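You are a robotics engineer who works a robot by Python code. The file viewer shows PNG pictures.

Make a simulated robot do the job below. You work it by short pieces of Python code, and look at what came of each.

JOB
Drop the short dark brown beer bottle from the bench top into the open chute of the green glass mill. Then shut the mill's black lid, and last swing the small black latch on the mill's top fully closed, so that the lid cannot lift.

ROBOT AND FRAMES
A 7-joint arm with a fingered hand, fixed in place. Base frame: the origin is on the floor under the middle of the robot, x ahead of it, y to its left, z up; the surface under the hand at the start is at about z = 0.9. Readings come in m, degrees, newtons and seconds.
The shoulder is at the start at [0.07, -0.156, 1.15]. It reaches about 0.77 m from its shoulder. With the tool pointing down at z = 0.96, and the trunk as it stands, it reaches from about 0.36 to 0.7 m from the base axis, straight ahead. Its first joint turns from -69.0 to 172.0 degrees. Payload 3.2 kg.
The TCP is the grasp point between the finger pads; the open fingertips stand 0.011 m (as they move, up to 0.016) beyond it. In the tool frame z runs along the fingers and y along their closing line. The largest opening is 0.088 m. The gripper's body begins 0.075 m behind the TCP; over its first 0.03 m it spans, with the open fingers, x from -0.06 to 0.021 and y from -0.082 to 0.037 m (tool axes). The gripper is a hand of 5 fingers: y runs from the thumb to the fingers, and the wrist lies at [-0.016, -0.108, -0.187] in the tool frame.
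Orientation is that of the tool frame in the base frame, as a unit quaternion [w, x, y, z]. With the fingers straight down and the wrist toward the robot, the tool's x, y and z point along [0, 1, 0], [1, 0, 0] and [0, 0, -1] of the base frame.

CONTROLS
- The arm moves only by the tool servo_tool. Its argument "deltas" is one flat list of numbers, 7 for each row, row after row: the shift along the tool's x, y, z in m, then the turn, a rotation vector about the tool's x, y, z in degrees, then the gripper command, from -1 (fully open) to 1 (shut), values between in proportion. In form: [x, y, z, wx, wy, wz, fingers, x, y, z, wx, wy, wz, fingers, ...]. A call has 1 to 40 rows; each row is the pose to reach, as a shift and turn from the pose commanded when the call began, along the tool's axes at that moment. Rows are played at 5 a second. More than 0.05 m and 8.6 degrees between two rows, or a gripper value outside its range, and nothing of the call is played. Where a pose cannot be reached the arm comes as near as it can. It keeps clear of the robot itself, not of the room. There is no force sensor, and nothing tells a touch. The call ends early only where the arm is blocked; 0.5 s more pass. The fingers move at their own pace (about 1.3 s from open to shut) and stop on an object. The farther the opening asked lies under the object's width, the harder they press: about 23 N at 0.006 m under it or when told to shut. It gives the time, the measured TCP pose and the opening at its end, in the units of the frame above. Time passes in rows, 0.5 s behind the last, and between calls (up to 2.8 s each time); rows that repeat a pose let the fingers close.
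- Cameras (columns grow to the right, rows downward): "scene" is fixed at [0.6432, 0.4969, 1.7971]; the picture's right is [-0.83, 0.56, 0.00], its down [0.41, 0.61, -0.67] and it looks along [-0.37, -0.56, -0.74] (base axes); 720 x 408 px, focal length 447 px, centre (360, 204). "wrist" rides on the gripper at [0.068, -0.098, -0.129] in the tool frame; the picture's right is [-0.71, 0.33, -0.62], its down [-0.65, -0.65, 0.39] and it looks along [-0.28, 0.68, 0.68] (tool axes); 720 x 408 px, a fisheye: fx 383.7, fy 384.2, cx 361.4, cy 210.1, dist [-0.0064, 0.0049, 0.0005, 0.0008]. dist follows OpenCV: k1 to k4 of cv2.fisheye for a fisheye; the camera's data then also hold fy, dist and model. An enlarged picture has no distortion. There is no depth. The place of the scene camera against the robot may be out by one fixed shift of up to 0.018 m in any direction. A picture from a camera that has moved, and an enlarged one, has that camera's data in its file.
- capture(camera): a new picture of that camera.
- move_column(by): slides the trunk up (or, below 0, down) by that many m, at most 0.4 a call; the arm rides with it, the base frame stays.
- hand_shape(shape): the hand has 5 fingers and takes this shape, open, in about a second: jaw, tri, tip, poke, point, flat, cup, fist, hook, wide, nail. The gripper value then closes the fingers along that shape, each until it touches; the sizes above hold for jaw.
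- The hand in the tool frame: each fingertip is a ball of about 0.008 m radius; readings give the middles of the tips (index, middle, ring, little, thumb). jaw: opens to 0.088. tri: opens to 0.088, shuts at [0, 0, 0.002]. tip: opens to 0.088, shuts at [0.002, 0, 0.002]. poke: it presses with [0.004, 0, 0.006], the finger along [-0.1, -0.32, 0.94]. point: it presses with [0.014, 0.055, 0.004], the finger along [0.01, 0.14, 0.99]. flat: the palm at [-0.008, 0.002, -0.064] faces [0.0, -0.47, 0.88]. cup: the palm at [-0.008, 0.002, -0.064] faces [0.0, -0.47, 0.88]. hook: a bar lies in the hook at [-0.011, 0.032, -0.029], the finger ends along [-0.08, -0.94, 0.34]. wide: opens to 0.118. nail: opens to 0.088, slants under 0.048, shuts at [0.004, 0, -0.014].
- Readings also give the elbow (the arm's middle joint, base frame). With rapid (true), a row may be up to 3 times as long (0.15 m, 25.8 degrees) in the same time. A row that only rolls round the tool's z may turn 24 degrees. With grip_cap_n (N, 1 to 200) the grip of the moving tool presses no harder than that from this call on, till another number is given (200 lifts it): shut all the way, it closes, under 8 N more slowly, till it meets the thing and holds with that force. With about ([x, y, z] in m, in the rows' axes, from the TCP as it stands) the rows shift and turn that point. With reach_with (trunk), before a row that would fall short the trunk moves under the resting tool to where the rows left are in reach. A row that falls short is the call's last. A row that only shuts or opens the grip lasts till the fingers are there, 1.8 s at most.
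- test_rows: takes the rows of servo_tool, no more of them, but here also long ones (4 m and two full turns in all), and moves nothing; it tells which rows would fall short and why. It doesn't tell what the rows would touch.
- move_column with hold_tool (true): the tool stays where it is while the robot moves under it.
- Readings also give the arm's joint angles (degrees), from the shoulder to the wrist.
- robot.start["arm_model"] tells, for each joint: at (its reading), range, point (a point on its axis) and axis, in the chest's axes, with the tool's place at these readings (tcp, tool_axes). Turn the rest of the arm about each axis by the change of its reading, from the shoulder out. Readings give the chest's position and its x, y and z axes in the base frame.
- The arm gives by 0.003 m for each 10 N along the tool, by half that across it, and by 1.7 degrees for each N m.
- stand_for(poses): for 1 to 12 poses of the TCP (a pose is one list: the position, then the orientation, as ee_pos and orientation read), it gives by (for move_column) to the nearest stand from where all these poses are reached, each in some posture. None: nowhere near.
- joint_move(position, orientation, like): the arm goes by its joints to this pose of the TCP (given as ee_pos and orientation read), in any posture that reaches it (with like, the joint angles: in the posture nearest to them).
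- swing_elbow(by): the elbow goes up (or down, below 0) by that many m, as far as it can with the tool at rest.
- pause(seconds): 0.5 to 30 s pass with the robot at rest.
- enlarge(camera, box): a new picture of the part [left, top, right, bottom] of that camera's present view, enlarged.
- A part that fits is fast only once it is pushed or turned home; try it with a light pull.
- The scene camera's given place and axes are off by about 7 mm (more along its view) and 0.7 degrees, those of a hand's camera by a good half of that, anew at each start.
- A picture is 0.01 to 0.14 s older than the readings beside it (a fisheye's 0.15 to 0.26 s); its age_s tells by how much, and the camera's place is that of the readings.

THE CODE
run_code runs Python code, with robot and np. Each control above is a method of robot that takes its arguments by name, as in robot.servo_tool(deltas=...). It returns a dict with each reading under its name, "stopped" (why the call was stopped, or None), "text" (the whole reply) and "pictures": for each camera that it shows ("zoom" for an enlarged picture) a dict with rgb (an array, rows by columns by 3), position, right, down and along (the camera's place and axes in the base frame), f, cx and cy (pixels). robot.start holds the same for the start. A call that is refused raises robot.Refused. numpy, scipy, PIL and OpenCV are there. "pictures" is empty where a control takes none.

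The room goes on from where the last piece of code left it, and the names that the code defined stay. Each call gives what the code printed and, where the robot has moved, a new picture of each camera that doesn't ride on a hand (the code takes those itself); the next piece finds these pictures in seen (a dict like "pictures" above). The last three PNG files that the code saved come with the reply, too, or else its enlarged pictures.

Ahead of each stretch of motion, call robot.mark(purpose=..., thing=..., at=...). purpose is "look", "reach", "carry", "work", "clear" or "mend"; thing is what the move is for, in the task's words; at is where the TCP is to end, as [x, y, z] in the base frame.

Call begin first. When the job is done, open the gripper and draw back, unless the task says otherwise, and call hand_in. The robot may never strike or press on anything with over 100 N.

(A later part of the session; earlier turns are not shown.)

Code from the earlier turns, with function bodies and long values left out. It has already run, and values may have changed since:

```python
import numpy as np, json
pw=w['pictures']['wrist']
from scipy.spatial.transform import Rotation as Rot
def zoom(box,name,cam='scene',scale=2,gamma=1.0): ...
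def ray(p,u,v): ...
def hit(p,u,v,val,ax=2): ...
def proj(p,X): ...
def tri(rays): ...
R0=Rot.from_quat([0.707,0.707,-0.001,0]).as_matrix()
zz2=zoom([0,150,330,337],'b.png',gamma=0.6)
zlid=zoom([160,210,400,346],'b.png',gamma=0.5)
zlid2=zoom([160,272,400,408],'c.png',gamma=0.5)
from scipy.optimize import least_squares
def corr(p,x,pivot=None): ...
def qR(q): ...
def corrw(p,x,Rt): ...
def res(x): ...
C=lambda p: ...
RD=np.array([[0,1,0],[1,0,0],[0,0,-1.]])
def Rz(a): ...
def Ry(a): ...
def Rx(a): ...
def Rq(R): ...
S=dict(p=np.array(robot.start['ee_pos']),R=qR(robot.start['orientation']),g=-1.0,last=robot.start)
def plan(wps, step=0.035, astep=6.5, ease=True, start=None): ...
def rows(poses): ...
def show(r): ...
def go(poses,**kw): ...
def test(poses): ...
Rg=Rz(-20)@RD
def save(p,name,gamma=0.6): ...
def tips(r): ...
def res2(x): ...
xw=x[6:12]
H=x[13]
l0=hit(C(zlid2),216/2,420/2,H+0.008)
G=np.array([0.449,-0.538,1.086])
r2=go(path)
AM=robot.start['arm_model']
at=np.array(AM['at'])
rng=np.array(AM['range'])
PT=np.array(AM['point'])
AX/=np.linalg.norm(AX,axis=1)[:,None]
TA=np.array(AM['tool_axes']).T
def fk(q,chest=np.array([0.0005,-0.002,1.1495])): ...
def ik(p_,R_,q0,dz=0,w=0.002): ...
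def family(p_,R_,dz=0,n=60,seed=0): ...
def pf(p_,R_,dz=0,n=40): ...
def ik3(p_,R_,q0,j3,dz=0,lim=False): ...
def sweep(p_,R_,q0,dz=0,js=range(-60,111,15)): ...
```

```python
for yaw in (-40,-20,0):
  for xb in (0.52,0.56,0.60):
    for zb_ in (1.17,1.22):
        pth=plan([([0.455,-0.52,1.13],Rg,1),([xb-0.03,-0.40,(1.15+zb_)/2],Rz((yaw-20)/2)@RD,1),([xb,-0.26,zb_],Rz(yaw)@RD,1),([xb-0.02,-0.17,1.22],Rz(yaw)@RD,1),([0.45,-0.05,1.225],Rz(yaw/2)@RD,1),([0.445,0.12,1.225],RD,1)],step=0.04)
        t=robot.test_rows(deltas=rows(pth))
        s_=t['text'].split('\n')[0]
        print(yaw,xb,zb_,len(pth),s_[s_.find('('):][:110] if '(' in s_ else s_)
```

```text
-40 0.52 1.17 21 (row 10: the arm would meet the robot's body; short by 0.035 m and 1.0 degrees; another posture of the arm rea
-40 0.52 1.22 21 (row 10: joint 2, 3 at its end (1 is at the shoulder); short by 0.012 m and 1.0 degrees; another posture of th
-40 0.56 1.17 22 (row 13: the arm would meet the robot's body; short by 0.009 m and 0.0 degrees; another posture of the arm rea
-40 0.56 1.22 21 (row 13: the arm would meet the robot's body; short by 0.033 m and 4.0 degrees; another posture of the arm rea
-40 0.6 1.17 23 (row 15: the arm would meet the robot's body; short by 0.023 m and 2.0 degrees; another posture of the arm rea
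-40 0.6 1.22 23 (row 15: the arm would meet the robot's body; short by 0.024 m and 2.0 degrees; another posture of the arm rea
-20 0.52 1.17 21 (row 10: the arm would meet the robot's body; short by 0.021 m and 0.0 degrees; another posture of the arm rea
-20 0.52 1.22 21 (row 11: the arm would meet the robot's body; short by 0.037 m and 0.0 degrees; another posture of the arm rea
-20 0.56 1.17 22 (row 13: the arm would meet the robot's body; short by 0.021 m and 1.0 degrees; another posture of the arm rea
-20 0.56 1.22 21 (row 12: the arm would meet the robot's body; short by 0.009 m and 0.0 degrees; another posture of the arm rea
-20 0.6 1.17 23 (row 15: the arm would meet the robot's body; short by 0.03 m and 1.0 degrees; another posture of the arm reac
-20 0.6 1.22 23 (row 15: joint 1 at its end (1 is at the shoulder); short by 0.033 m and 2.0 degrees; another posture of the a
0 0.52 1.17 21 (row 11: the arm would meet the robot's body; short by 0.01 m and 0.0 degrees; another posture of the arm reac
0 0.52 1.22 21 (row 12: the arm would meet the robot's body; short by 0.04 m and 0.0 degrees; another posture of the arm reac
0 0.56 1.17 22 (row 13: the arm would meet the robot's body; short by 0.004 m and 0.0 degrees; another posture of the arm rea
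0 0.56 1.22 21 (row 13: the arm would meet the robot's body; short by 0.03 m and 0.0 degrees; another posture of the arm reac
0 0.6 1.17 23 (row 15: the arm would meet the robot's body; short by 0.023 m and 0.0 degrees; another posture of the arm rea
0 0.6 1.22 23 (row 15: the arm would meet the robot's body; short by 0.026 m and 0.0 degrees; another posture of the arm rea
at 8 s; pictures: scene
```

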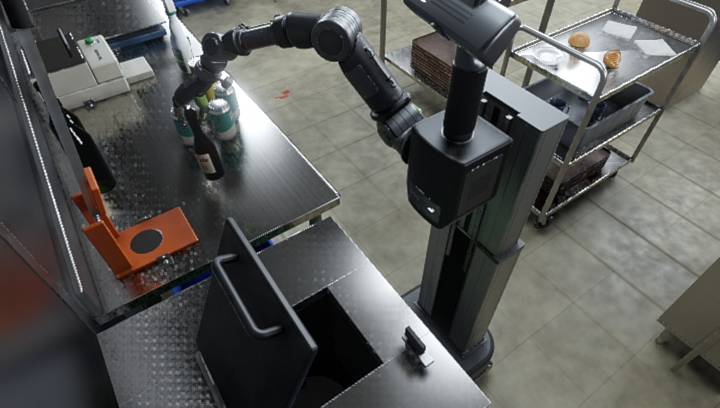

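```python
def simj(qa,qb,dz=0,n=9):
    for s_ in np.linspace(0,1,n):
        q=qa+(qb-qa)*s_; a,b,pts=fk(q); a=a+[0,0,dz]
        print('  %.2f'%s_,a,'tilt %.0f'%np.degrees(np.arccos(-b[2,2])),'yaw %.0f'%np.degrees(np.arctan2(b[1,1],b[0,1])),'bottom',a+b[:,2]*0.187)
qa,e=ik3(np.array([0.46,-0.50,1.19]),Rg,np.array(r2['joint angles']),-46);print(qa,e)
for B,yaw,j3 in(([0.45,-0.1,1.24],0,52),([0.46,-0.1,1.24],20,50),([0.45,-0.05,1.24],0,52),([0.5,-0.12,1.24],0,40),([0.445,0.12,1.24],0,55)):
    qb,e=ik3(np.array(B),Rz(yaw)@RD,np.array([165,48,55,108,-68,-78,50.]),j3);print(B,yaw,np.round(qb),e)
    simj(qa,qb)
zq=zoom([0,0,200,300],'a.png',gamma=0.6)
print(tri([ray(corrw(pw,xw,R0),1195/2,228/2),ray(C(zz2),385/2,150/2)]))
```

```text
[163.851   17.7091 -46.      69.6243  20.42   -54.9713 -35.6498] 2.5414279311309724e-13
[0.45, -0.1, 1.24] 0 [167.  44.  52. 103. -64. -77.  46.] 3.1483165579463226e-13
code16:4: RuntimeWarning: invalid value encountered in arccos
  print('  %.2f'%s_,a,'tilt %.0f'%np.degrees(np.arccos(-b[2,2])),'yaw %.0f'%np.degrees(np.arctan2(b[1,1],b[0,1])),'bottom',a+b[:,2]*0.187)
  0.00 [ 0.46 -0.5   1.19] tilt nan yaw -20 bottom [ 0.46  -0.5    1.003]
  0.12 [ 0.4781 -0.4318  1.1463] tilt 11 yaw -16 bottom [ 0.4564 -0.4042  0.9626]
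  0.25 [ 0.486  -0.363   1.1205] tilt 19 yaw -10 bottom [ 0.4424 -0.3206  0.9437]
  0.38 [ 0.4862 -0.2989  1.1107] tilt 24 yaw -6 bottom [ 0.4245 -0.2539  0.94  ]
  0.50 [ 0.4815 -0.2427  1.1145] tilt 26 yaw -2 bottom [ 0.4093 -0.2042  0.9463]
  0.62 [ 0.4747 -0.1954  1.1297] tilt 24 yaw 1 bottom [ 0.4024 -0.1688  0.9593]
  0.75 [ 0.4675 -0.1566  1.1556] tilt 19 yaw 1 bottom [ 0.4071 -0.1428  0.9792]
  0.88 [ 0.46   -0.1252  1.1922] tilt 11 yaw 1 bottom [ 0.424  -0.1212  1.0088]
  1.00 [ 0.45 -0.1   1.24] tilt nan yaw -0 bottom [ 0.45  -0.1    1.053]
[0.46, -0.1, 1.24] 20 [165.  47.  50.  99. -56. -71.  21.] 5.70736290984371e-10
  0.00 [ 0.46 -0.5   1.19] tilt nan yaw -20 bottom [ 0.46  -0.5    1.003]
  0.12 [ 0.481  -0.4362  1.1473] tilt 9 yaw -14 bottom [ 0.4623 -0.4131  0.9626]
  0.25 [ 0.4929 -0.37    1.1217] tilt 16 yaw -7 bottom [ 0.4558 -0.3344  0.9419]
  0.38 [ 0.4971 -0.3065  1.112 ] tilt 20 yaw 1 bottom [ 0.4452 -0.268   0.9365]
  0.50 [ 0.4957 -0.2489  1.1161] tilt 22 yaw 7 bottom [ 0.4354 -0.2152  0.9423]
  0.62 [ 0.4904 -0.1991  1.1321] tilt 20 yaw 13 bottom [ 0.4304 -0.1749  0.9566]
  0.75 [ 0.4826 -0.1578  1.1586] tilt 16 yaw 16 bottom [ 0.4329 -0.1442  0.9789]
  0.88 [ 0.4728 -0.1248  1.1947] tilt 9 yaw 19 bottom [ 0.4434 -0.12    1.0101]
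  1.00 [ 0.46 -0.1   1.24] tilt nan yaw 20 bottom [ 0.46  -0.1    1.053]
[0.45, -0.05, 1.24] 0 [167.  34.  52. 100. -59. -74.  50.] 5.093884633645004e-13
  0.00 [ 0.46 -0.5   1.19] tilt nan yaw -20 bottom [ 0.46  -0.5    1.003]
  0.12 [ 0.4831 -0.4297  1.1552] tilt 10 yaw -16 bottom [ 0.4647 -0.4048  0.9708]
  0.25 [ 0.4954 -0.3587  1.135 ] tilt 17 yaw -12 bottom [ 0.4579 -0.3204  0.9558]
  0.38 [ 0.4987 -0.2913  1.1276] tilt 21 yaw -8 bottom [ 0.4451 -0.2503  0.9532]
  0.50 [ 0.4954 -0.2302  1.1313] tilt 23 yaw -4 bottom [ 0.4323 -0.1949  0.9589]
  0.62 [ 0.4879 -0.1761  1.1448] tilt 21 yaw -2 bottom [ 0.4242 -0.1515  0.9707]
  0.75 [ 0.4779 -0.1288  1.1674] tilt 17 yaw -1 bottom [ 0.4244 -0.1161  0.9886]
  0.88 [ 0.4657 -0.0871  1.199 ] tilt 10 yaw -0 bottom [ 0.4337 -0.0837  1.0148]
  1.00 [ 0.45 -0.05  1.24] tilt nan yaw -0 bottom [ 0.45  -0.05   1.053]
[0.5, -0.12, 1.24] 0 [167.  35.  40.  92. -56. -69.  36.] 2.7432990822196885e-10
  0.00 [ 0.46 -0.5   1.19] tilt nan yaw -20 bottom [ 0.46  -0.5    1.003]
  0.12 [ 0.4806 -0.444   1.1606] tilt 7 yaw -16 bottom [ 0.4652 -0.4254  0.9752]
  0.25 [ 0.4947 -0.3875  1.1428] tilt 13 yaw -13 bottom [ 0.4643 -0.3585  0.9606]
  0.38 [ 0.5033 -0.333   1.1358] tilt 16 yaw -9 bottom [ 0.461  -0.3013  0.9564]
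  0.50 [ 0.5078 -0.2821  1.1386] tilt 18 yaw -6 bottom [ 0.4588 -0.2537  0.9604]
  0.62 [ 0.5095 -0.2355  1.1506] tilt 17 yaw -3 bottom [ 0.4605 -0.2144  0.9714]
  0.75 [ 0.509  -0.1932  1.1715] tilt 13 yaw -2 bottom [ 0.4679 -0.1808  0.9895]
  0.88 [ 0.5062 -0.1548  1.2012] tilt 8 yaw -1 bottom [ 0.4816 -0.1502  1.0159]
  1.00 [ 0.5  -0.12  1.24] tilt nan yaw -0 bottom [ 0.5   -0.12   1.053]
[0.445, 0.12, 1.24] 0 [164.   0.  55.  78. -44. -71.  58.] 6.26982559961261e-10
  0.00 [ 0.46 -0.5   1.19] tilt nan yaw -20 bottom [ 0.46  -0.5    1.003]
  0.12 [ 0.502  -0.4193  1.193 ] tilt 4 yaw -16 bottom [ 0.4948 -0.4068  1.0066]
  0.25 [ 0.5295 -0.336   1.1978] tilt 8 yaw -13 bottom [ 0.5133 -0.3174  1.0124]
  0.38 [ 0.5433 -0.2524  1.2035] tilt 9 yaw -10 bottom [ 0.5191 -0.2335  1.019 ]
  0.50 [ 0.5446 -0.1706  1.2096] tilt 10 yaw -7 bottom [ 0.5154 -0.1557  1.0255]
  0.62 [ 0.5345 -0.0917  1.216 ] tilt 9 yaw -6 bottom [ 0.505  -0.0831  1.0315]
  0.75 [ 0.5141 -0.0167  1.2229] tilt 8 yaw -4 bottom [ 0.4897 -0.0142  1.0375]
  0.88 [0.4842 0.0541 1.2307] tilt 4 yaw -2 bottom [0.47   0.0529 1.0442]
  1.00 [0.445 0.12  1.24 ] tilt nan yaw -0 bottom [0.445 0.12  1.053]
(array([ 0.7234, -0.3823,  1.1466]), [np.float64(0.004094245826409318), np.float64(0.00409424582640958)])
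at 8 s; pictures: a.png
```

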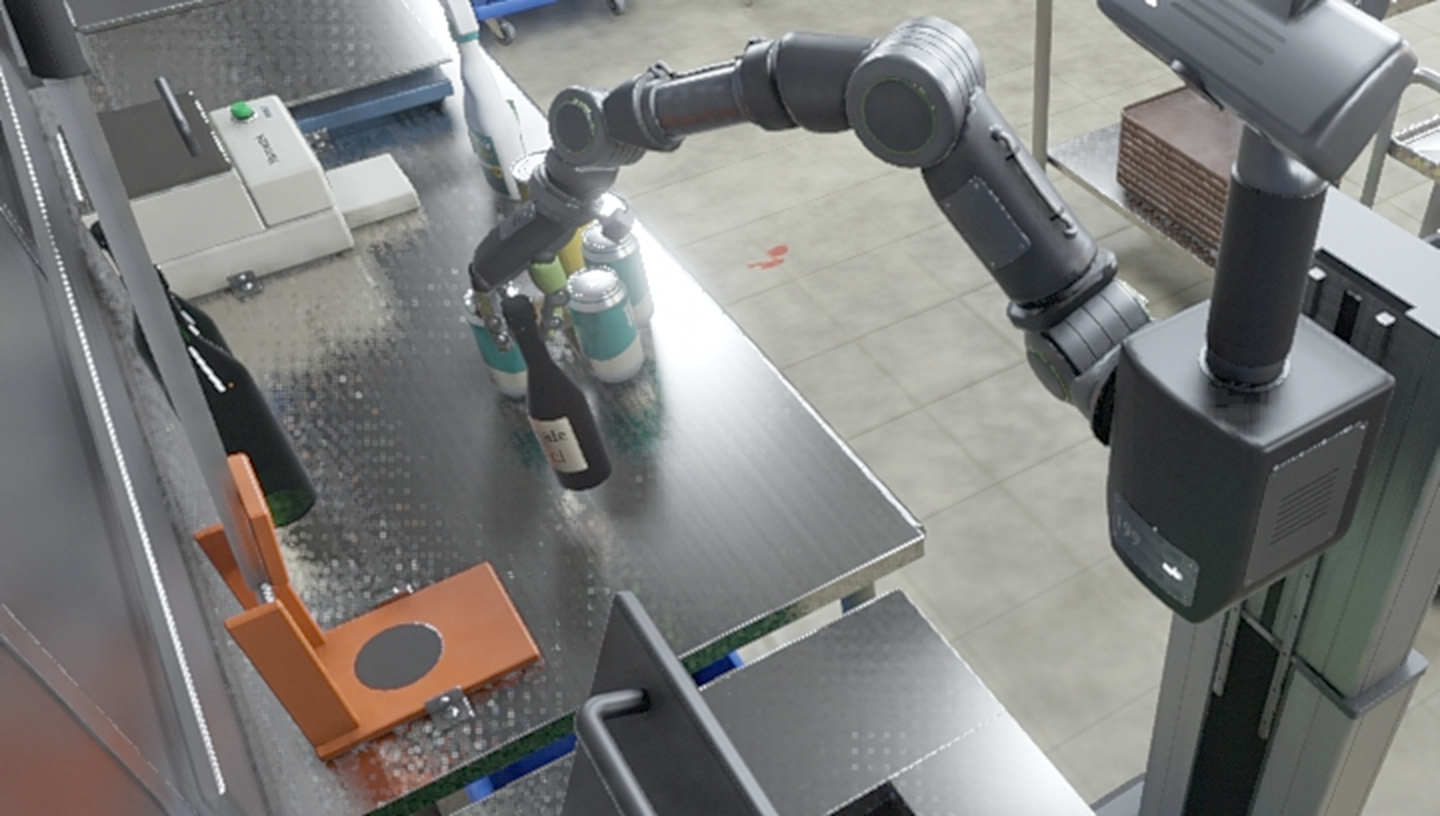

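```python
import warnings;warnings.filterwarnings('ignore')
dz=0.06
for A,j3a in(([0.47,-0.49,1.25],-46),([0.5,-0.45,1.25],-40)):
  qa,e=ik3(np.array(A),Rg,np.array(r2['joint angles']),j3a,dz);print('A',A,np.round(qa),e)
  for B,yaw,j3 in(([0.49,-0.09,1.26],0,42),([0.46,-0.06,1.27],0,48),([0.43,0.03,1.26],0,55)):
    qb,e=ik3(np.array(B),Rz(yaw)@RD,np.array([165,48,55,108,-68,-78,50.]),j3,dz);print(B,yaw,np.round(qb),e)
    simj(qa,qb,dz,7)
print('hinge',hit(C(zlid2),222/2,487/2,H+0.008))
for n,(u,v) in dict(leg1=(462,283),leg2=(732,718),c1=(337,318),c2=(560,728)).items():
    o,d=ray(C(zlid),u/2,v/2); nrm=np.array([np.sin(np.radians(65.4)),0,np.cos(np.radians(65.4))])
    for off in((0,) if 'leg' in n else (0.04,0.045,0.05,0.055)):
        X=o+d*((l0+nrm*off-o)@nrm)/(d@nrm); print(n,off,X,(X-l0)@np.array([-nrm[2],0,nrm[0]]))
```

```text
A [0.47, -0.49, 1.25] [162.  16. -46.  70.  23. -55. -35.] 1.7153645723145456e-13
[0.49, -0.09, 1.26] 0 [166.  36.  42. 101. -61. -65.  45.] 1.5010837422620256e-11
  0.00 [ 0.47 -0.49  1.25] tilt nan yaw -20 bottom [ 0.47  -0.49   1.063]
  0.17 [ 0.4893 -0.4133  1.1988] tilt 11 yaw -16 bottom [ 0.4639 -0.3863  1.0155]
  0.33 [ 0.4981 -0.3355  1.1714] tilt 19 yaw -12 bottom [ 0.4504 -0.299   0.9943]
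  0.50 [ 0.5001 -0.2633  1.1654] tilt 21 yaw -7 bottom [ 0.4398 -0.2314  0.9912]
  0.67 [ 0.4989 -0.1989  1.1783] tilt 19 yaw -4 bottom [ 0.441  -0.1796  1.0016]
  0.83 [ 0.4964 -0.1418  1.2096] tilt 12 yaw -2 bottom [ 0.4585 -0.1356  1.0266]
  1.00 [ 0.49 -0.09  1.26] tilt nan yaw -0 bottom [ 0.49  -0.09   1.073]
[0.46, -0.06, 1.27] 0 [167.  36.  48. 105. -62. -69.  51.] 4.905234256238396e-13
  0.00 [ 0.47 -0.49  1.25] tilt nan yaw -20 bottom [ 0.47  -0.49   1.063]
  0.17 [ 0.4902 -0.403   1.1973] tilt 13 yaw -16 bottom [ 0.4631 -0.3716  1.0149]
  0.33 [ 0.4961 -0.3157  1.1712] tilt 21 yaw -11 bottom [ 0.4441 -0.2734  0.9966]
  0.50 [ 0.4922 -0.2366  1.1678] tilt 24 yaw -6 bottom [ 0.4255 -0.2001  0.9969]
  0.67 [ 0.4838 -0.1687  1.1837] tilt 21 yaw -3 bottom [ 0.4191 -0.1473  1.0096]
  0.83 [ 0.4738 -0.1109  1.2175] tilt 13 yaw -1 bottom [ 0.4314 -0.1045  1.0355]
  1.00 [ 0.46 -0.06  1.27] tilt nan yaw -0 bottom [ 0.46  -0.06   1.083]
[0.43, 0.03, 1.26] 0 [166.  23.  55. 104. -57. -68.  63.] 3.050097494790245e-13
  0.00 [ 0.47 -0.49  1.25] tilt nan yaw -20 bottom [ 0.47  -0.49   1.063]
  0.17 [ 0.5006 -0.3885  1.2085] tilt 12 yaw -16 bottom [ 0.4767 -0.3583  1.0255]
  0.33 [ 0.5104 -0.2869  1.188 ] tilt 19 yaw -12 bottom [ 0.4631 -0.2469  1.0115]
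  0.50 [ 0.5039 -0.1933  1.1849] tilt 22 yaw -8 bottom [ 0.4422 -0.1599  1.0116]
  0.67 [ 0.4865 -0.1106  1.1965] tilt 20 yaw -6 bottom [ 0.4266 -0.0925  1.0203]
  0.83 [ 0.4622 -0.0372  1.2214] tilt 12 yaw -3 bottom [ 0.4232 -0.0337  1.0386]
  1.00 [0.43 0.03 1.26] tilt nan yaw -0 bottom [0.43  0.03  1.073]
A [0.5, -0.45, 1.25] [161.  12. -40.  72.  19. -52. -28.] 5.3184504751585824e-14
[0.49, -0.09, 1.26] 0 [166.  36.  42. 101. -61. -65.  45.] 1.5010837422620256e-11
  0.00 [ 0.5  -0.45  1.25] tilt nan yaw -20 bottom [ 0.5   -0.45   1.063]
  0.17 [ 0.5096 -0.3791  1.2007] tilt 11 yaw -16 bottom [ 0.4842 -0.3558  1.0169]
  0.33 [ 0.5108 -0.308   1.1744] tilt 17 yaw -12 bottom [ 0.4646 -0.2765  0.996 ]
  0.50 [ 0.5072 -0.2425  1.1687] tilt 20 yaw -8 bottom [ 0.45   -0.2151  0.9928]
  0.67 [ 0.5022 -0.1847  1.1814] tilt 18 yaw -4 bottom [ 0.4479 -0.1682  1.0033]
  0.83 [ 0.4972 -0.1343  1.2117] tilt 11 yaw -2 bottom [ 0.4619 -0.129   1.0282]
  1.00 [ 0.49 -0.09  1.26] tilt nan yaw -0 bottom [ 0.49  -0.09   1.073]
[0.46, -0.06, 1.27] 0 [167.  36.  48. 105. -62. -69.  51.] 4.905234256238396e-13
  0.00 [ 0.5  -0.45  1.25] tilt nan yaw -20 bottom [ 0.5   -0.45   1.063]
  0.17 [ 0.5097 -0.3688  1.199 ] tilt 12 yaw -16 bottom [ 0.4824 -0.3414  1.016 ]
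  0.33 [ 0.5075 -0.2884  1.1737] tilt 20 yaw -11 bottom [ 0.4567 -0.2516  0.9975]
  0.50 [ 0.4981 -0.2163  1.1705] tilt 22 yaw -6 bottom [ 0.4344 -0.1847  0.9976]
  0.67 [ 0.4862 -0.1551  1.1862] tilt 20 yaw -3 bottom [ 0.4252 -0.1366  1.0104]
  0.83 [ 0.4742 -0.1037  1.2192] tilt 12 yaw -1 bottom [ 0.4344 -0.0983  1.0366]
  1.00 [ 0.46 -0.06  1.27] tilt nan yaw -0 bottom [ 0.46  -0.06   1.083]
[0.43, 0.03, 1.26] 0 [166.  23.  55. 104. -57. -68.  63.] 3.050097494790245e-13
  0.00 [ 0.5  -0.45  1.25] tilt nan yaw -20 bottom [ 0.5   -0.45   1.063]
  0.17 [ 0.519  -0.3532  1.2085] tilt 11 yaw -16 bottom [ 0.4947 -0.3267  1.025 ]
  0.33 [ 0.5199 -0.2582  1.1879] tilt 18 yaw -12 bottom [ 0.4734 -0.2233  1.0101]
  0.50 [ 0.5074 -0.1717  1.1848] tilt 21 yaw -8 bottom [ 0.4483 -0.1429  1.0097]
  0.67 [ 0.4867 -0.0961  1.1964] tilt 18 yaw -6 bottom [ 0.4299 -0.0807  1.0189]
  0.83 [ 0.4612 -0.0298  1.2215] tilt 11 yaw -3 bottom [ 0.4244 -0.027   1.0381]
  1.00 [0.43 0.03 1.26] tilt nan yaw -0 bottom [0.43  0.03  1.073]
hinge [0.6796 0.0218 1.0037]
leg1 0 [0.5601 0.0538 1.2505] 0.271394050235816
leg2 0 [0.5601 0.1986 1.2507] 0.27159190843529374
c1 0.04 [0.5924 0.0663 1.276 ] 0.2811865366575643
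c1 0.045 [0.5933 0.0745 1.2863] 0.29015093928787866
c1 0.05 [0.5941 0.0826 1.2965] 0.29911534191819267
c1 0.055 [0.5949 0.0908 1.3067] 0.3080797445485066
c2 0.04 [0.5943 0.1908 1.2719] 0.2766274615375956
c2 0.045 [0.5951 0.1965 1.2822] 0.28567978036232095
c2 0.05 [0.5959 0.2023 1.2925] 0.29473209918704635
c2 0.055 [0.5967 0.208  1.3028] 0.30378441801177153
at 8 s; pictures: none, as the robot has not moved
```

```python
def evalj(qa,qb,dz=0):
    zs=[];tl=[];cl=[];lc=[]
    hp=np.array([[x_,y_,z_] for x_ in(-0.06,-0.02,0.024) for y_,z_ in((0.035,0.01),(0.05,-0.04),(0.05,-0.08),(0.0,-0.13))])
    for s_ in np.linspace(0,1,25):
        a,b,pts=fk(qa+(qb-qa)*s_);a=a+[0,0,dz]
        bot=a+b[:,2]*0.19; zs.append(a[2]); tl.append(np.degrees(np.arccos(min(1,-b[2,2]))))
        if bot[1]>-0.17: cl.append(bot[2]-H-0.03*np.sin(np.radians(tl[-1])))
        P=a+hp@b.T
        lc.append(np.min(np.linalg.norm(np.c_[np.maximum(0.538-P[:,0],0),np.maximum(-P[:,1],0),np.maximum(P[:,2]-1.28,0)],axis=1)))
    return min(zs),max(tl),min(cl),min(lc)
out=[]
for A,ya,j3a in(([0.47,-0.51,1.20],-20,-44),([0.48,-0.50,1.22],-20,-44),([0.52,-0.45,1.22],-10,-36),([0.55,-0.38,1.22],0,-28)):
  qa,e=ik3(np.array(A),Rz(ya)@RD,np.array(r2['joint angles']),j3a);print('A',A,np.round(qa),round(e,2))
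  for B,yaw in(([0.53,-0.09,1.24],0),([0.50,-0.07,1.24],15),([0.48,-0.05,1.245],25),([0.42,0.06,1.245],10),([0.42,0.11,1.24],0),([0.42,0.11,1.24],20)):
    for j3 in range(20,70,3):
        qb,e=ik3(np.array(B),Rz(yaw)@RD,np.array([165,30,50,95,-60,-70,40.]),j3)
        if qb[0]<166: break
    print('   ',B,yaw,np.round(qb),np.round(evalj(qa,qb),3))
```

```text
A [0.47, -0.51, 1.2] [161.  21. -44.  62.  18. -58. -33.] 0.0
    [0.53, -0.09, 1.24] 0 [165.  23.  35.  83. -46. -64.  32.] [ 1.173 11.335  0.015  0.066]
    [0.5, -0.07, 1.24] 15 [165.  31.  41.  89. -46. -63.  21.] [ 1.156 13.66  -0.008  0.034]
    [0.48, -0.05, 1.245] 25 [165.  33.  44.  91. -42. -64.  13.] [ 1.154 14.085 -0.012  0.024]
    [0.42, 0.06, 1.245] 10 [166.  20.  59.  95. -50. -70.  50.] [ 1.169 17.243 -0.011  0.008]
    [0.42, 0.11, 1.24] 0 [166.   6.  59.  85. -47. -73.  62.] [ 1.197 13.552  0.021  0.   ]
    [0.42, 0.11, 1.24] 20 [164.  13.  59.  89. -44. -64.  42.] [ 1.185 12.213  0.004  0.   ]
A [0.48, -0.5, 1.22] [159.  20. -44.  57.  19. -62. -31.] 0.0
    [0.53, -0.09, 1.24] 0 [165.  23.  35.  83. -46. -64.  32.] [ 1.18  12.114  0.016  0.066]
    [0.5, -0.07, 1.24] 15 [165.  31.  41.  89. -46. -63.  21.] [ 1.163 14.583 -0.006  0.034]
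    [0.48, -0.05, 1.245] 25 [165.  33.  44.  91. -42. -64.  13.] [ 1.161 15.075 -0.009  0.024]
    [0.42, 0.06, 1.245] 10 [166.  20.  59.  95. -50. -70.  50.] [ 1.176 18.274 -0.006  0.01 ]
    [0.42, 0.11, 1.24] 0 [166.   6.  59.  85. -47. -73.  62.] [ 1.208 14.525  0.024  0.   ]
    [0.42, 0.11, 1.24] 20 [164.  13.  59.  89. -44. -64.  42.] [ 1.193 13.265  0.008  0.   ]
A [0.52, -0.45, 1.22] [156.  19. -36.  54.  19. -64. -34.] 0.0
    [0.53, -0.09, 1.24] 0 [165.  23.  35.  83. -46. -64.  32.] [ 1.185 11.97   0.014  0.066]
    [0.5, -0.07, 1.24] 15 [165.  31.  41.  89. -46. -63.  21.] [ 1.17  14.144 -0.005  0.034]
    [0.48, -0.05, 1.245] 25 [165.  33.  44.  91. -42. -64.  13.] [ 1.169 14.54  -0.008  0.024]
    [0.42, 0.06, 1.245] 10 [166.  20.  59.  95. -50. -70.  50.] [ 1.182 18.184 -0.002  0.003]
    [0.42, 0.11, 1.24] 0 [166.   6.  59.  85. -47. -73.  62.] [ 1.21  14.89   0.025  0.   ]
    [0.42, 0.11, 1.24] 20 [164.  13.  59.  89. -44. -64.  42.] [ 1.197 13.355  0.011  0.   ]
A [0.55, -0.38, 1.22] [156.  16. -28.  57.  19. -64. -36.] 0.0
    [0.53, -0.09, 1.24] 0 [165.  23.  35.  83. -46. -64.  32.] [ 1.188 11.39   0.012  0.066]
    [0.5, -0.07, 1.24] 15 [165.  31.  41.  89. -46. -63.  21.] [ 1.175 13.176 -0.005  0.034]
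    [0.48, -0.05, 1.245] 25 [165.  33.  44.  91. -42. -64.  13.] [ 1.175 13.422 -0.009  0.024]
    [0.42, 0.06, 1.245] 10 [166.  20.  59.  95. -50. -70.  50.] [ 1.184 17.46  -0.002  0.002]
    [0.42, 0.11, 1.24] 0 [166.   6.  59.  85. -47. -73.  62.] [ 1.209 14.644  0.021  0.   ]
    [0.42, 0.11, 1.24] 20 [164.  13.  59.  89. -44. -64.  42.] [ 1.197 12.826  0.009  0.   ]
at 8 s; pictures: none, as the robot has not moved
```

```python
A=np.array([0.475,-0.505,1.225])
path=plan([([0.451,-0.535,1.14],Rg,1),(A,Rg,1)],step=0.03)
t=robot.test_rows(deltas=rows(path));print(t['text'])
if 'every row' in t['text']:
    robot.mark(purpose='carry',thing='short dark brown beer bottle',at=list(A))
    r3=go(path);print(r3['fingertips'])
    pw3=robot.capture(camera='wrist')['pictures']['wrist'];save(pw3,'a.png')
    z3=zoom([60,20,300,156],'b.png',gamma=0.6)
    qa=np.array(r3['joint angles'])
    for B,yaw in(([0.55,-0.11,1.255],0),([0.55,-0.11,1.255],-10),([0.54,-0.10,1.26],-10),([0.56,-0.12,1.25],0)):
        for j3 in range(10,70,3):
            qb,e=ik3(np.array(B),Rz(yaw)@RD,np.array([165,30,50,95,-60,-70,40.]),j3)
            if qb[0]<165: break
        print('   ',B,yaw,np.round(qb),np.round(evalj(qa,qb),3))
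```

```text
every row is in reach
fingertips at the last pose, as now bent (base frame): [[0.498, -0.505, 1.223], [0.486, -0.524, 1.221], [0.482, -0.537, 1.226], [0.478, -0.553, 1.238], [0.461, -0.498, 1.225]]
{'t': 9.8, 'ee_pos': [0.473, -0.5037, 1.2252], 'orientation': [0.0, 0.819, 0.574, 0.002], 'finger_gap': 0.014, 'joint angles': [158.8, 18.6, -47.3, 56.7, 23.3, -63.7, -33.3], 'elbow': [0.1707, -0.256, 1.3562], 'chest position': [0.0009, -0.0029, 1.1491], 'stopped': None}
err [-0.002   0.0013  0.0002] [ 0.1314 -0.1877  0.0497]
[[0.0075, 0.0213, 0.0039], [-0.0124, 0.018, 0.0064], [-0.0277, 0.0164, 0.0003], [-0.0436, 0.0147, -0.011], [-0.0006, -0.0151, 0.0022]]
    [0.55, -0.11, 1.255] 0 [165.  16.  25.  74. -33. -62.  21.] [1.209 8.    0.052 0.086]
    [0.55, -0.11, 1.255] -10 [165.  13.  25.  74. -37. -65.  33.] [1.212 8.881 0.053 0.092]
    [0.54, -0.1, 1.26] -10 [164.  16.  31.  75. -43. -68.  37.] [ 1.204 11.138  0.046  0.082]
    [0.56, -0.12, 1.25] 0 [164.  12.  19.  73. -26. -60.  16.] [1.217 5.922 0.053 0.096]
at 10 s; pictures: scene, a.png, b.png
```

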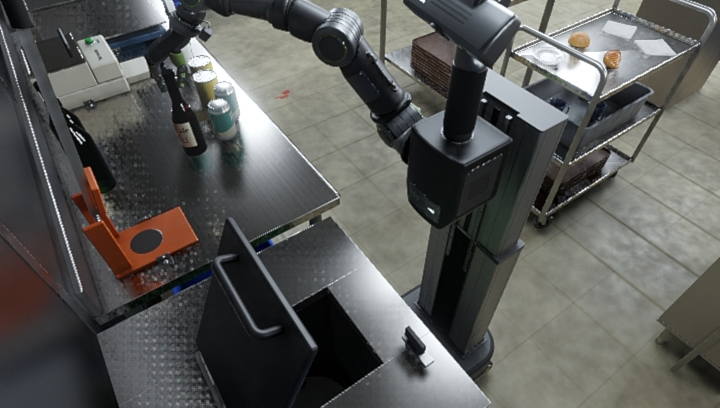

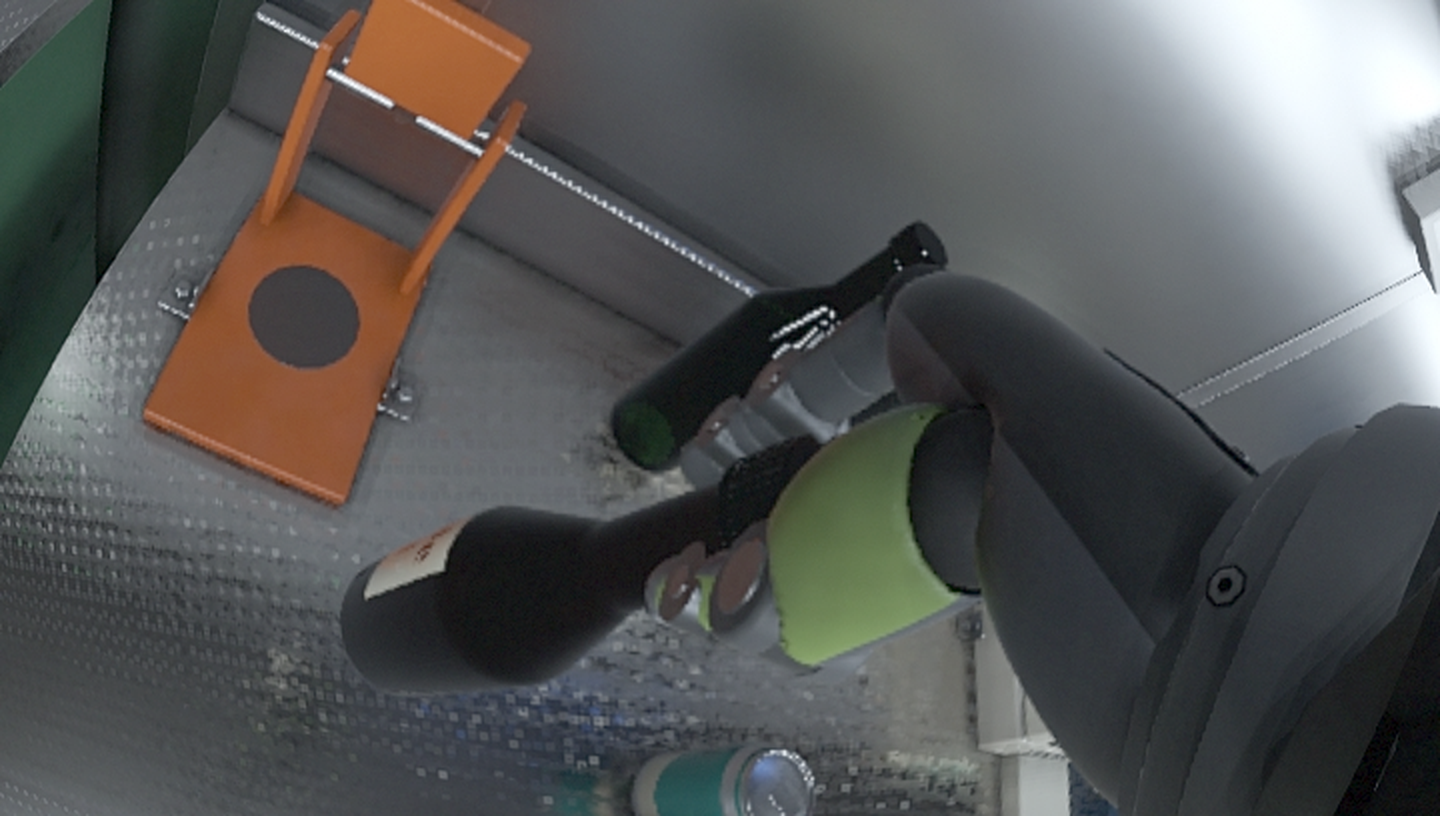

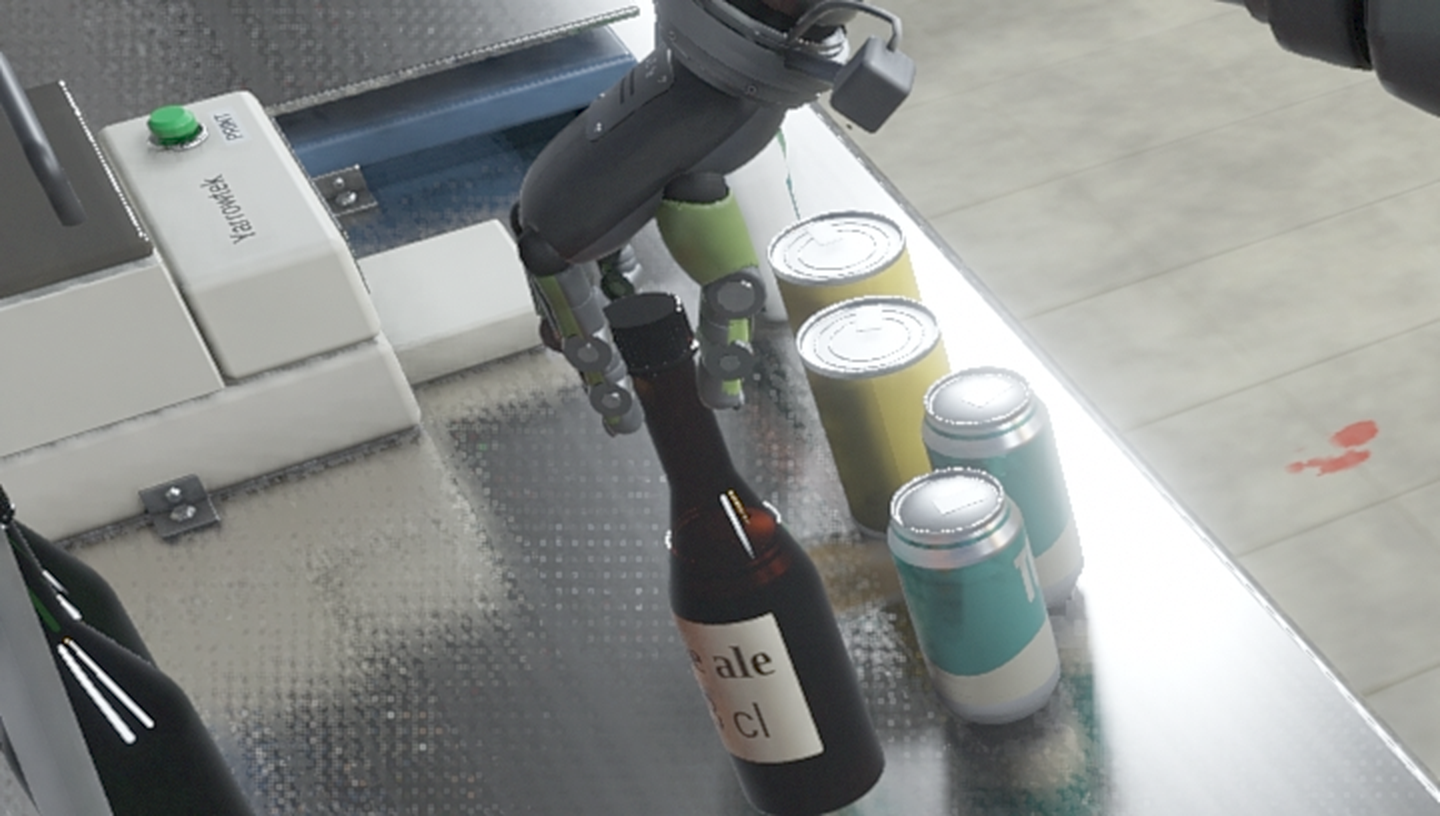

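```python
B=np.array([0.545,-0.11,1.255]);RB=Rz(-3)@RD
qb,e=ik3(B,RB,np.array([165,30,50,95,-60,-70,40.]),29);print(qb,e,evalj(qa,qb))
robot.mark(purpose='carry',thing='short dark brown beer bottle',at=list(B))
r4=robot.joint_move(position=[float(a) for a in B],orientation=Rq(RB),like=[float(a) for a in qb])
print(r4['text'])
S['p'],S['R']=B,RB
pw4=robot.capture(camera='wrist')['pictures']['wrist'];save(pw4,'a.png')
z4=zoom([100,110,380,269],'b.png',gamma=0.6)
```

```text
[164.4012  18.2973  29.      75.9398 -39.7492 -64.4375  27.6072] 1.4103495534055724e-13 (np.float64(1.2005257921479138), np.float64(10.02760503284982), np.float64(0.04133363587927261), np.float64(0.0878646140967067))
t: 12.5
ee_pos: [0.5454, -0.1108, 1.2556]
orientation: [-0.003, 0.725, 0.689, 0.001]
finger_gap: 0.0135
shape: jaw
fingertips: [[0.0075, 0.0213, 0.0039], [-0.0111, 0.0179, 0.0061], [-0.0277, 0.0164, 0.0003], [-0.0438, 0.0171, -0.0111], [0.0002, -0.0158, 0.0023]]
joint angles: [165.4, 16.1, 26.4, 75.5, -36.0, -63.7, 26.0]
elbow: [0.1551, -0.2122, 1.379]
trunk travel left (down, up): [-0.775, 0.065]
chest position: [0.0012, -0.001, 1.1493]
chest axes: [[1.0, 0.0, -0.0009], [0.0, 1.0, 0.0011], [0.0009, -0.0011, 1.0]]
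at 12 s; pictures: scene, a.png, b.png
```

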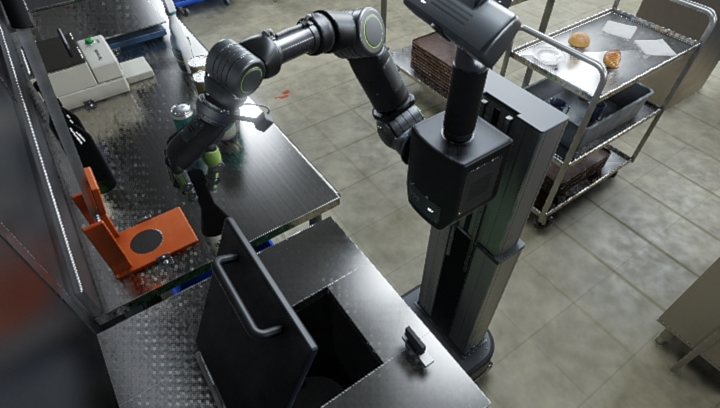

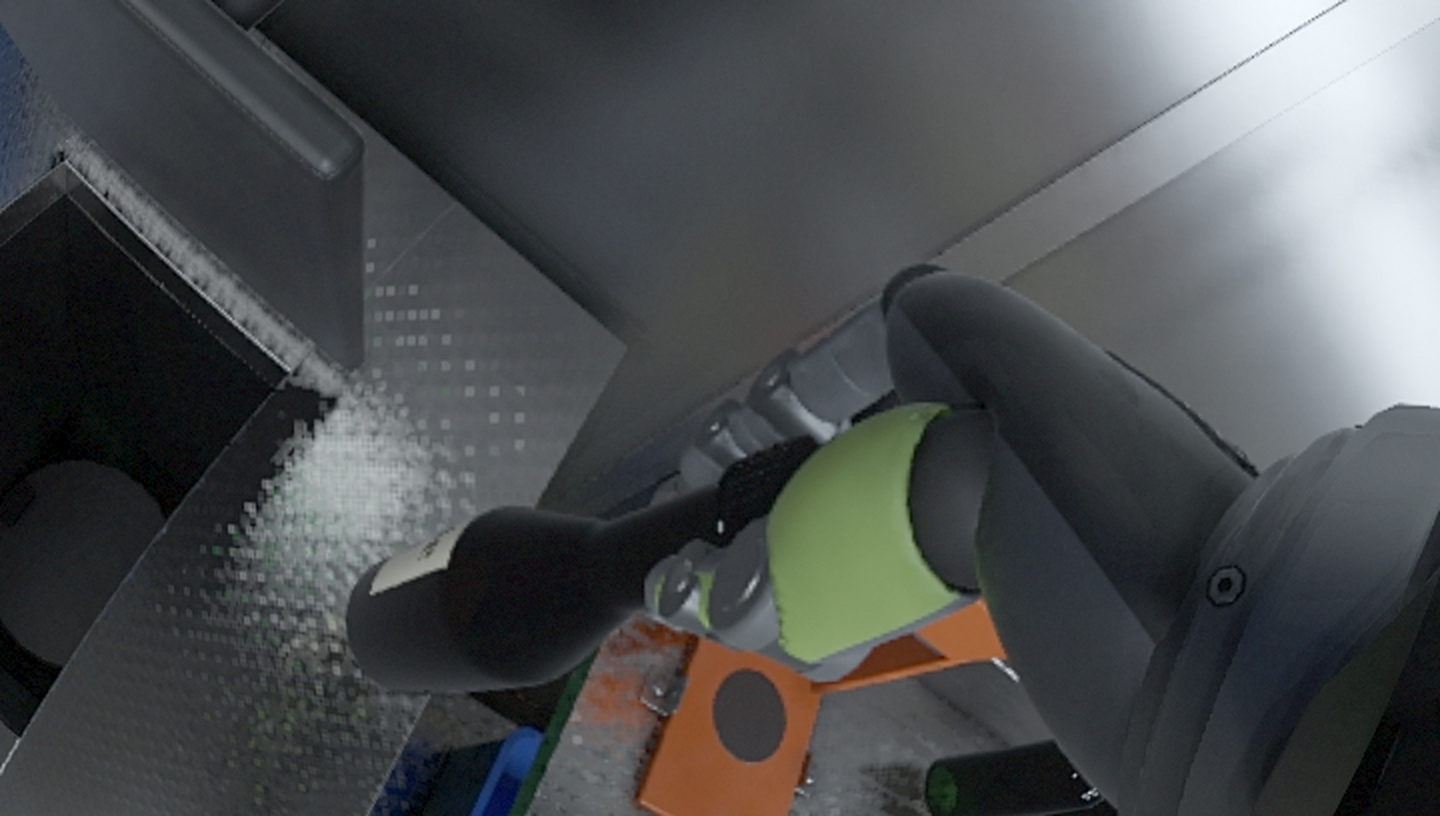

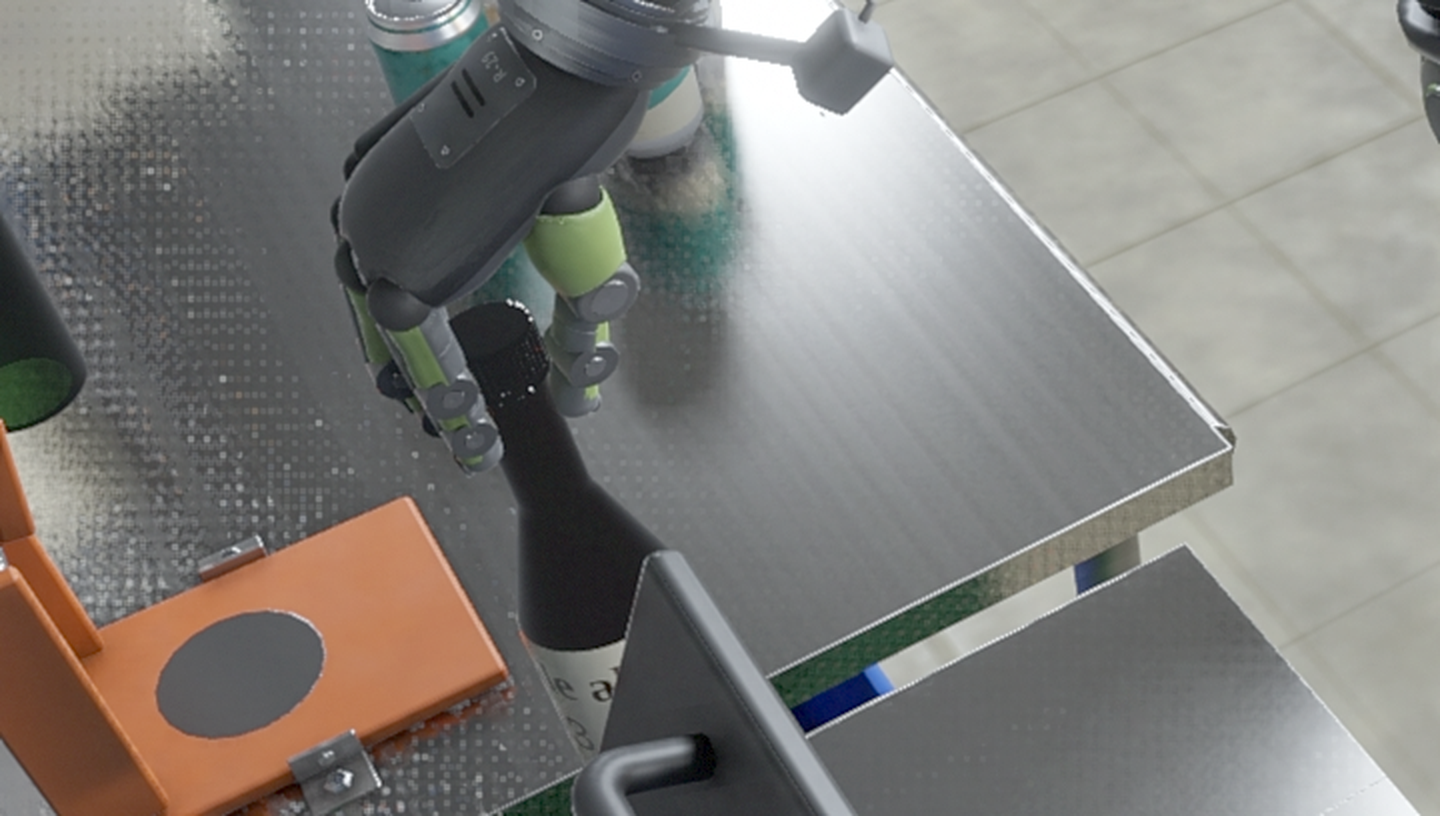

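```python
R4=qR(r4['orientation']);w4=corrw(pw4,xw,R4)
print('lid corner',tri([ray(w4,343/2,163/2),ray(C(zlid),418/2,48/2)]))
for n,uv in dict(a=(290,376),b=(65,163),c=(0,772),d=(0,208),e=(626,345),f=(428,697)).items(): print(n,hit(w4,uv[0]/2,uv[1]/2,H))
tips4=tips(r4)
for t in tips4: print(proj(C(z4),t)*2)
print('bottle base',tri([ray(corrw(pw3,xw,qR(r3['orientation'])),410/2,625/2),ray(C(z3),815/2,768/2)]),r3['ee_pos'])
print('disc',tri([ray(w4,78/2,560/2),ray(C(zlid2),965/2,790/2)]))
path=plan([([0.485,-0.07,1.245],RD,1),([0.445,0.0,1.235],RD,1),([0.45,0.09,1.22],Rz(3)@RD,1),([0.475,0.12,1.14],Rz(5)@RD,1),([0.49,0.125,1.03],Rz(5)@RD,1)],step=0.035)
print(len(path));test(path)
for p_,_,_ in path: print(p_)
```

```text
lid corner (array([0.5423, 0.001 , 1.2794]), [np.float64(0.000143413790952023), np.float64(0.00014341379095209912)])
a [0.6412 0.0302 0.9957]
b [0.6443 0.233  0.9957]
c [0.3819 0.0323 0.9957]
d [0.5944 0.2364 0.9957]
e [ 0.8232 -0.1274  0.9957]
f [ 0.5402 -0.1288  0.9957]
[486.7633 443.2783]
[481.235  410.2592]
[465.7031 367.287 ]
[439.7869 316.2243]
[585.7653 385.0681]
bottle base (array([ 0.4772, -0.4831,  1.0512]), [np.float64(7.11026818632488e-06), np.float64(7.110268186511536e-06)]) [0.473, -0.5037, 1.2252]
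disc (array([0.5092, 0.1314, 0.7049]), [np.float64(0.009366588955180687), np.float64(0.009366588955180648)])
15
every row is in reach
fingertips at the last pose, as now bent (base frame): [[0.51, 0.135, 1.027], [0.509, 0.116, 1.024], [0.509, 0.099, 1.03], [0.511, 0.083, 1.041], [0.475, 0.124, 1.028]]
[ 0.5336 -0.1049  1.2533]
[ 0.5111 -0.092   1.2498]
[ 0.4862 -0.0713  1.2452]
[ 0.4641 -0.0453  1.2411]
[ 0.4474 -0.0145  1.2371]
[0.4452 0.0185 1.2326]
[0.4468 0.0566 1.2282]
[0.4495 0.0868 1.2215]
[0.456  0.1031 1.2032]
[0.4675 0.1151 1.1686]
[0.4762 0.1205 1.1339]
[0.482  0.1228 1.1014]
[0.4867 0.1244 1.068 ]
[0.4892 0.1249 1.0422]
[0.49  0.125 1.03 ]
at 12 s; pictures: scene
```

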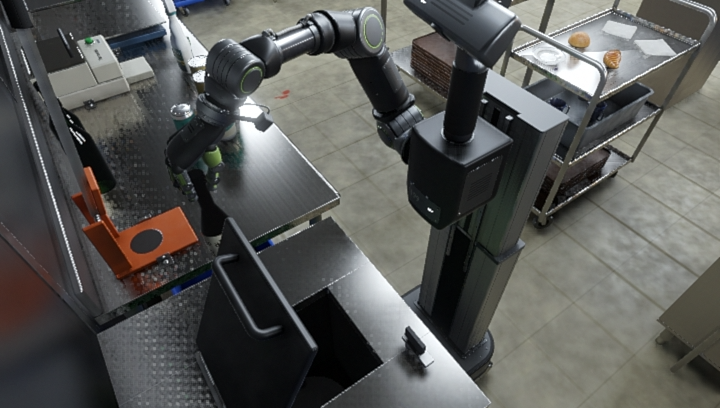

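```python
Dp=np.array([0.495,0.118,1.025])
path=plan([([0.485,-0.07,1.245],RD,1),([0.447,0.0,1.235],RD,1),([0.452,0.085,1.22],Rz(3)@RD,1),([0.477,0.113,1.14],Rz(5)@RD,1),(Dp,Rz(5)@RD,1)],step=0.035)
robot.mark(purpose='carry',thing='short dark brown beer bottle',at=list(Dp))
r5=go(path)
pw5=robot.capture(camera='wrist')['pictures']['wrist'];save(pw5,'a.png',0.5)
z5=zoom([170,200,500,408],'b.png',gamma=0.5)
```

```text
{'t': 16.6, 'ee_pos': [0.4956, 0.1191, 1.026], 'orientation': [-0.002, 0.676, 0.737, -0.001], 'finger_gap': 0.0139, 'joint angles': [142.4, 0.8, 49.7, 96.7, -74.7, -46.8, 80.3], 'elbow': [0.2388, -0.1373, 1.3354], 'chest position': [0.0007, -0.0002, 1.1489], 'stopped': None}
err [0.0006 0.0011 0.001 ] [ 0.0703  0.2464 -0.0561]
at 17 s; pictures: scene, a.png, b.png
```

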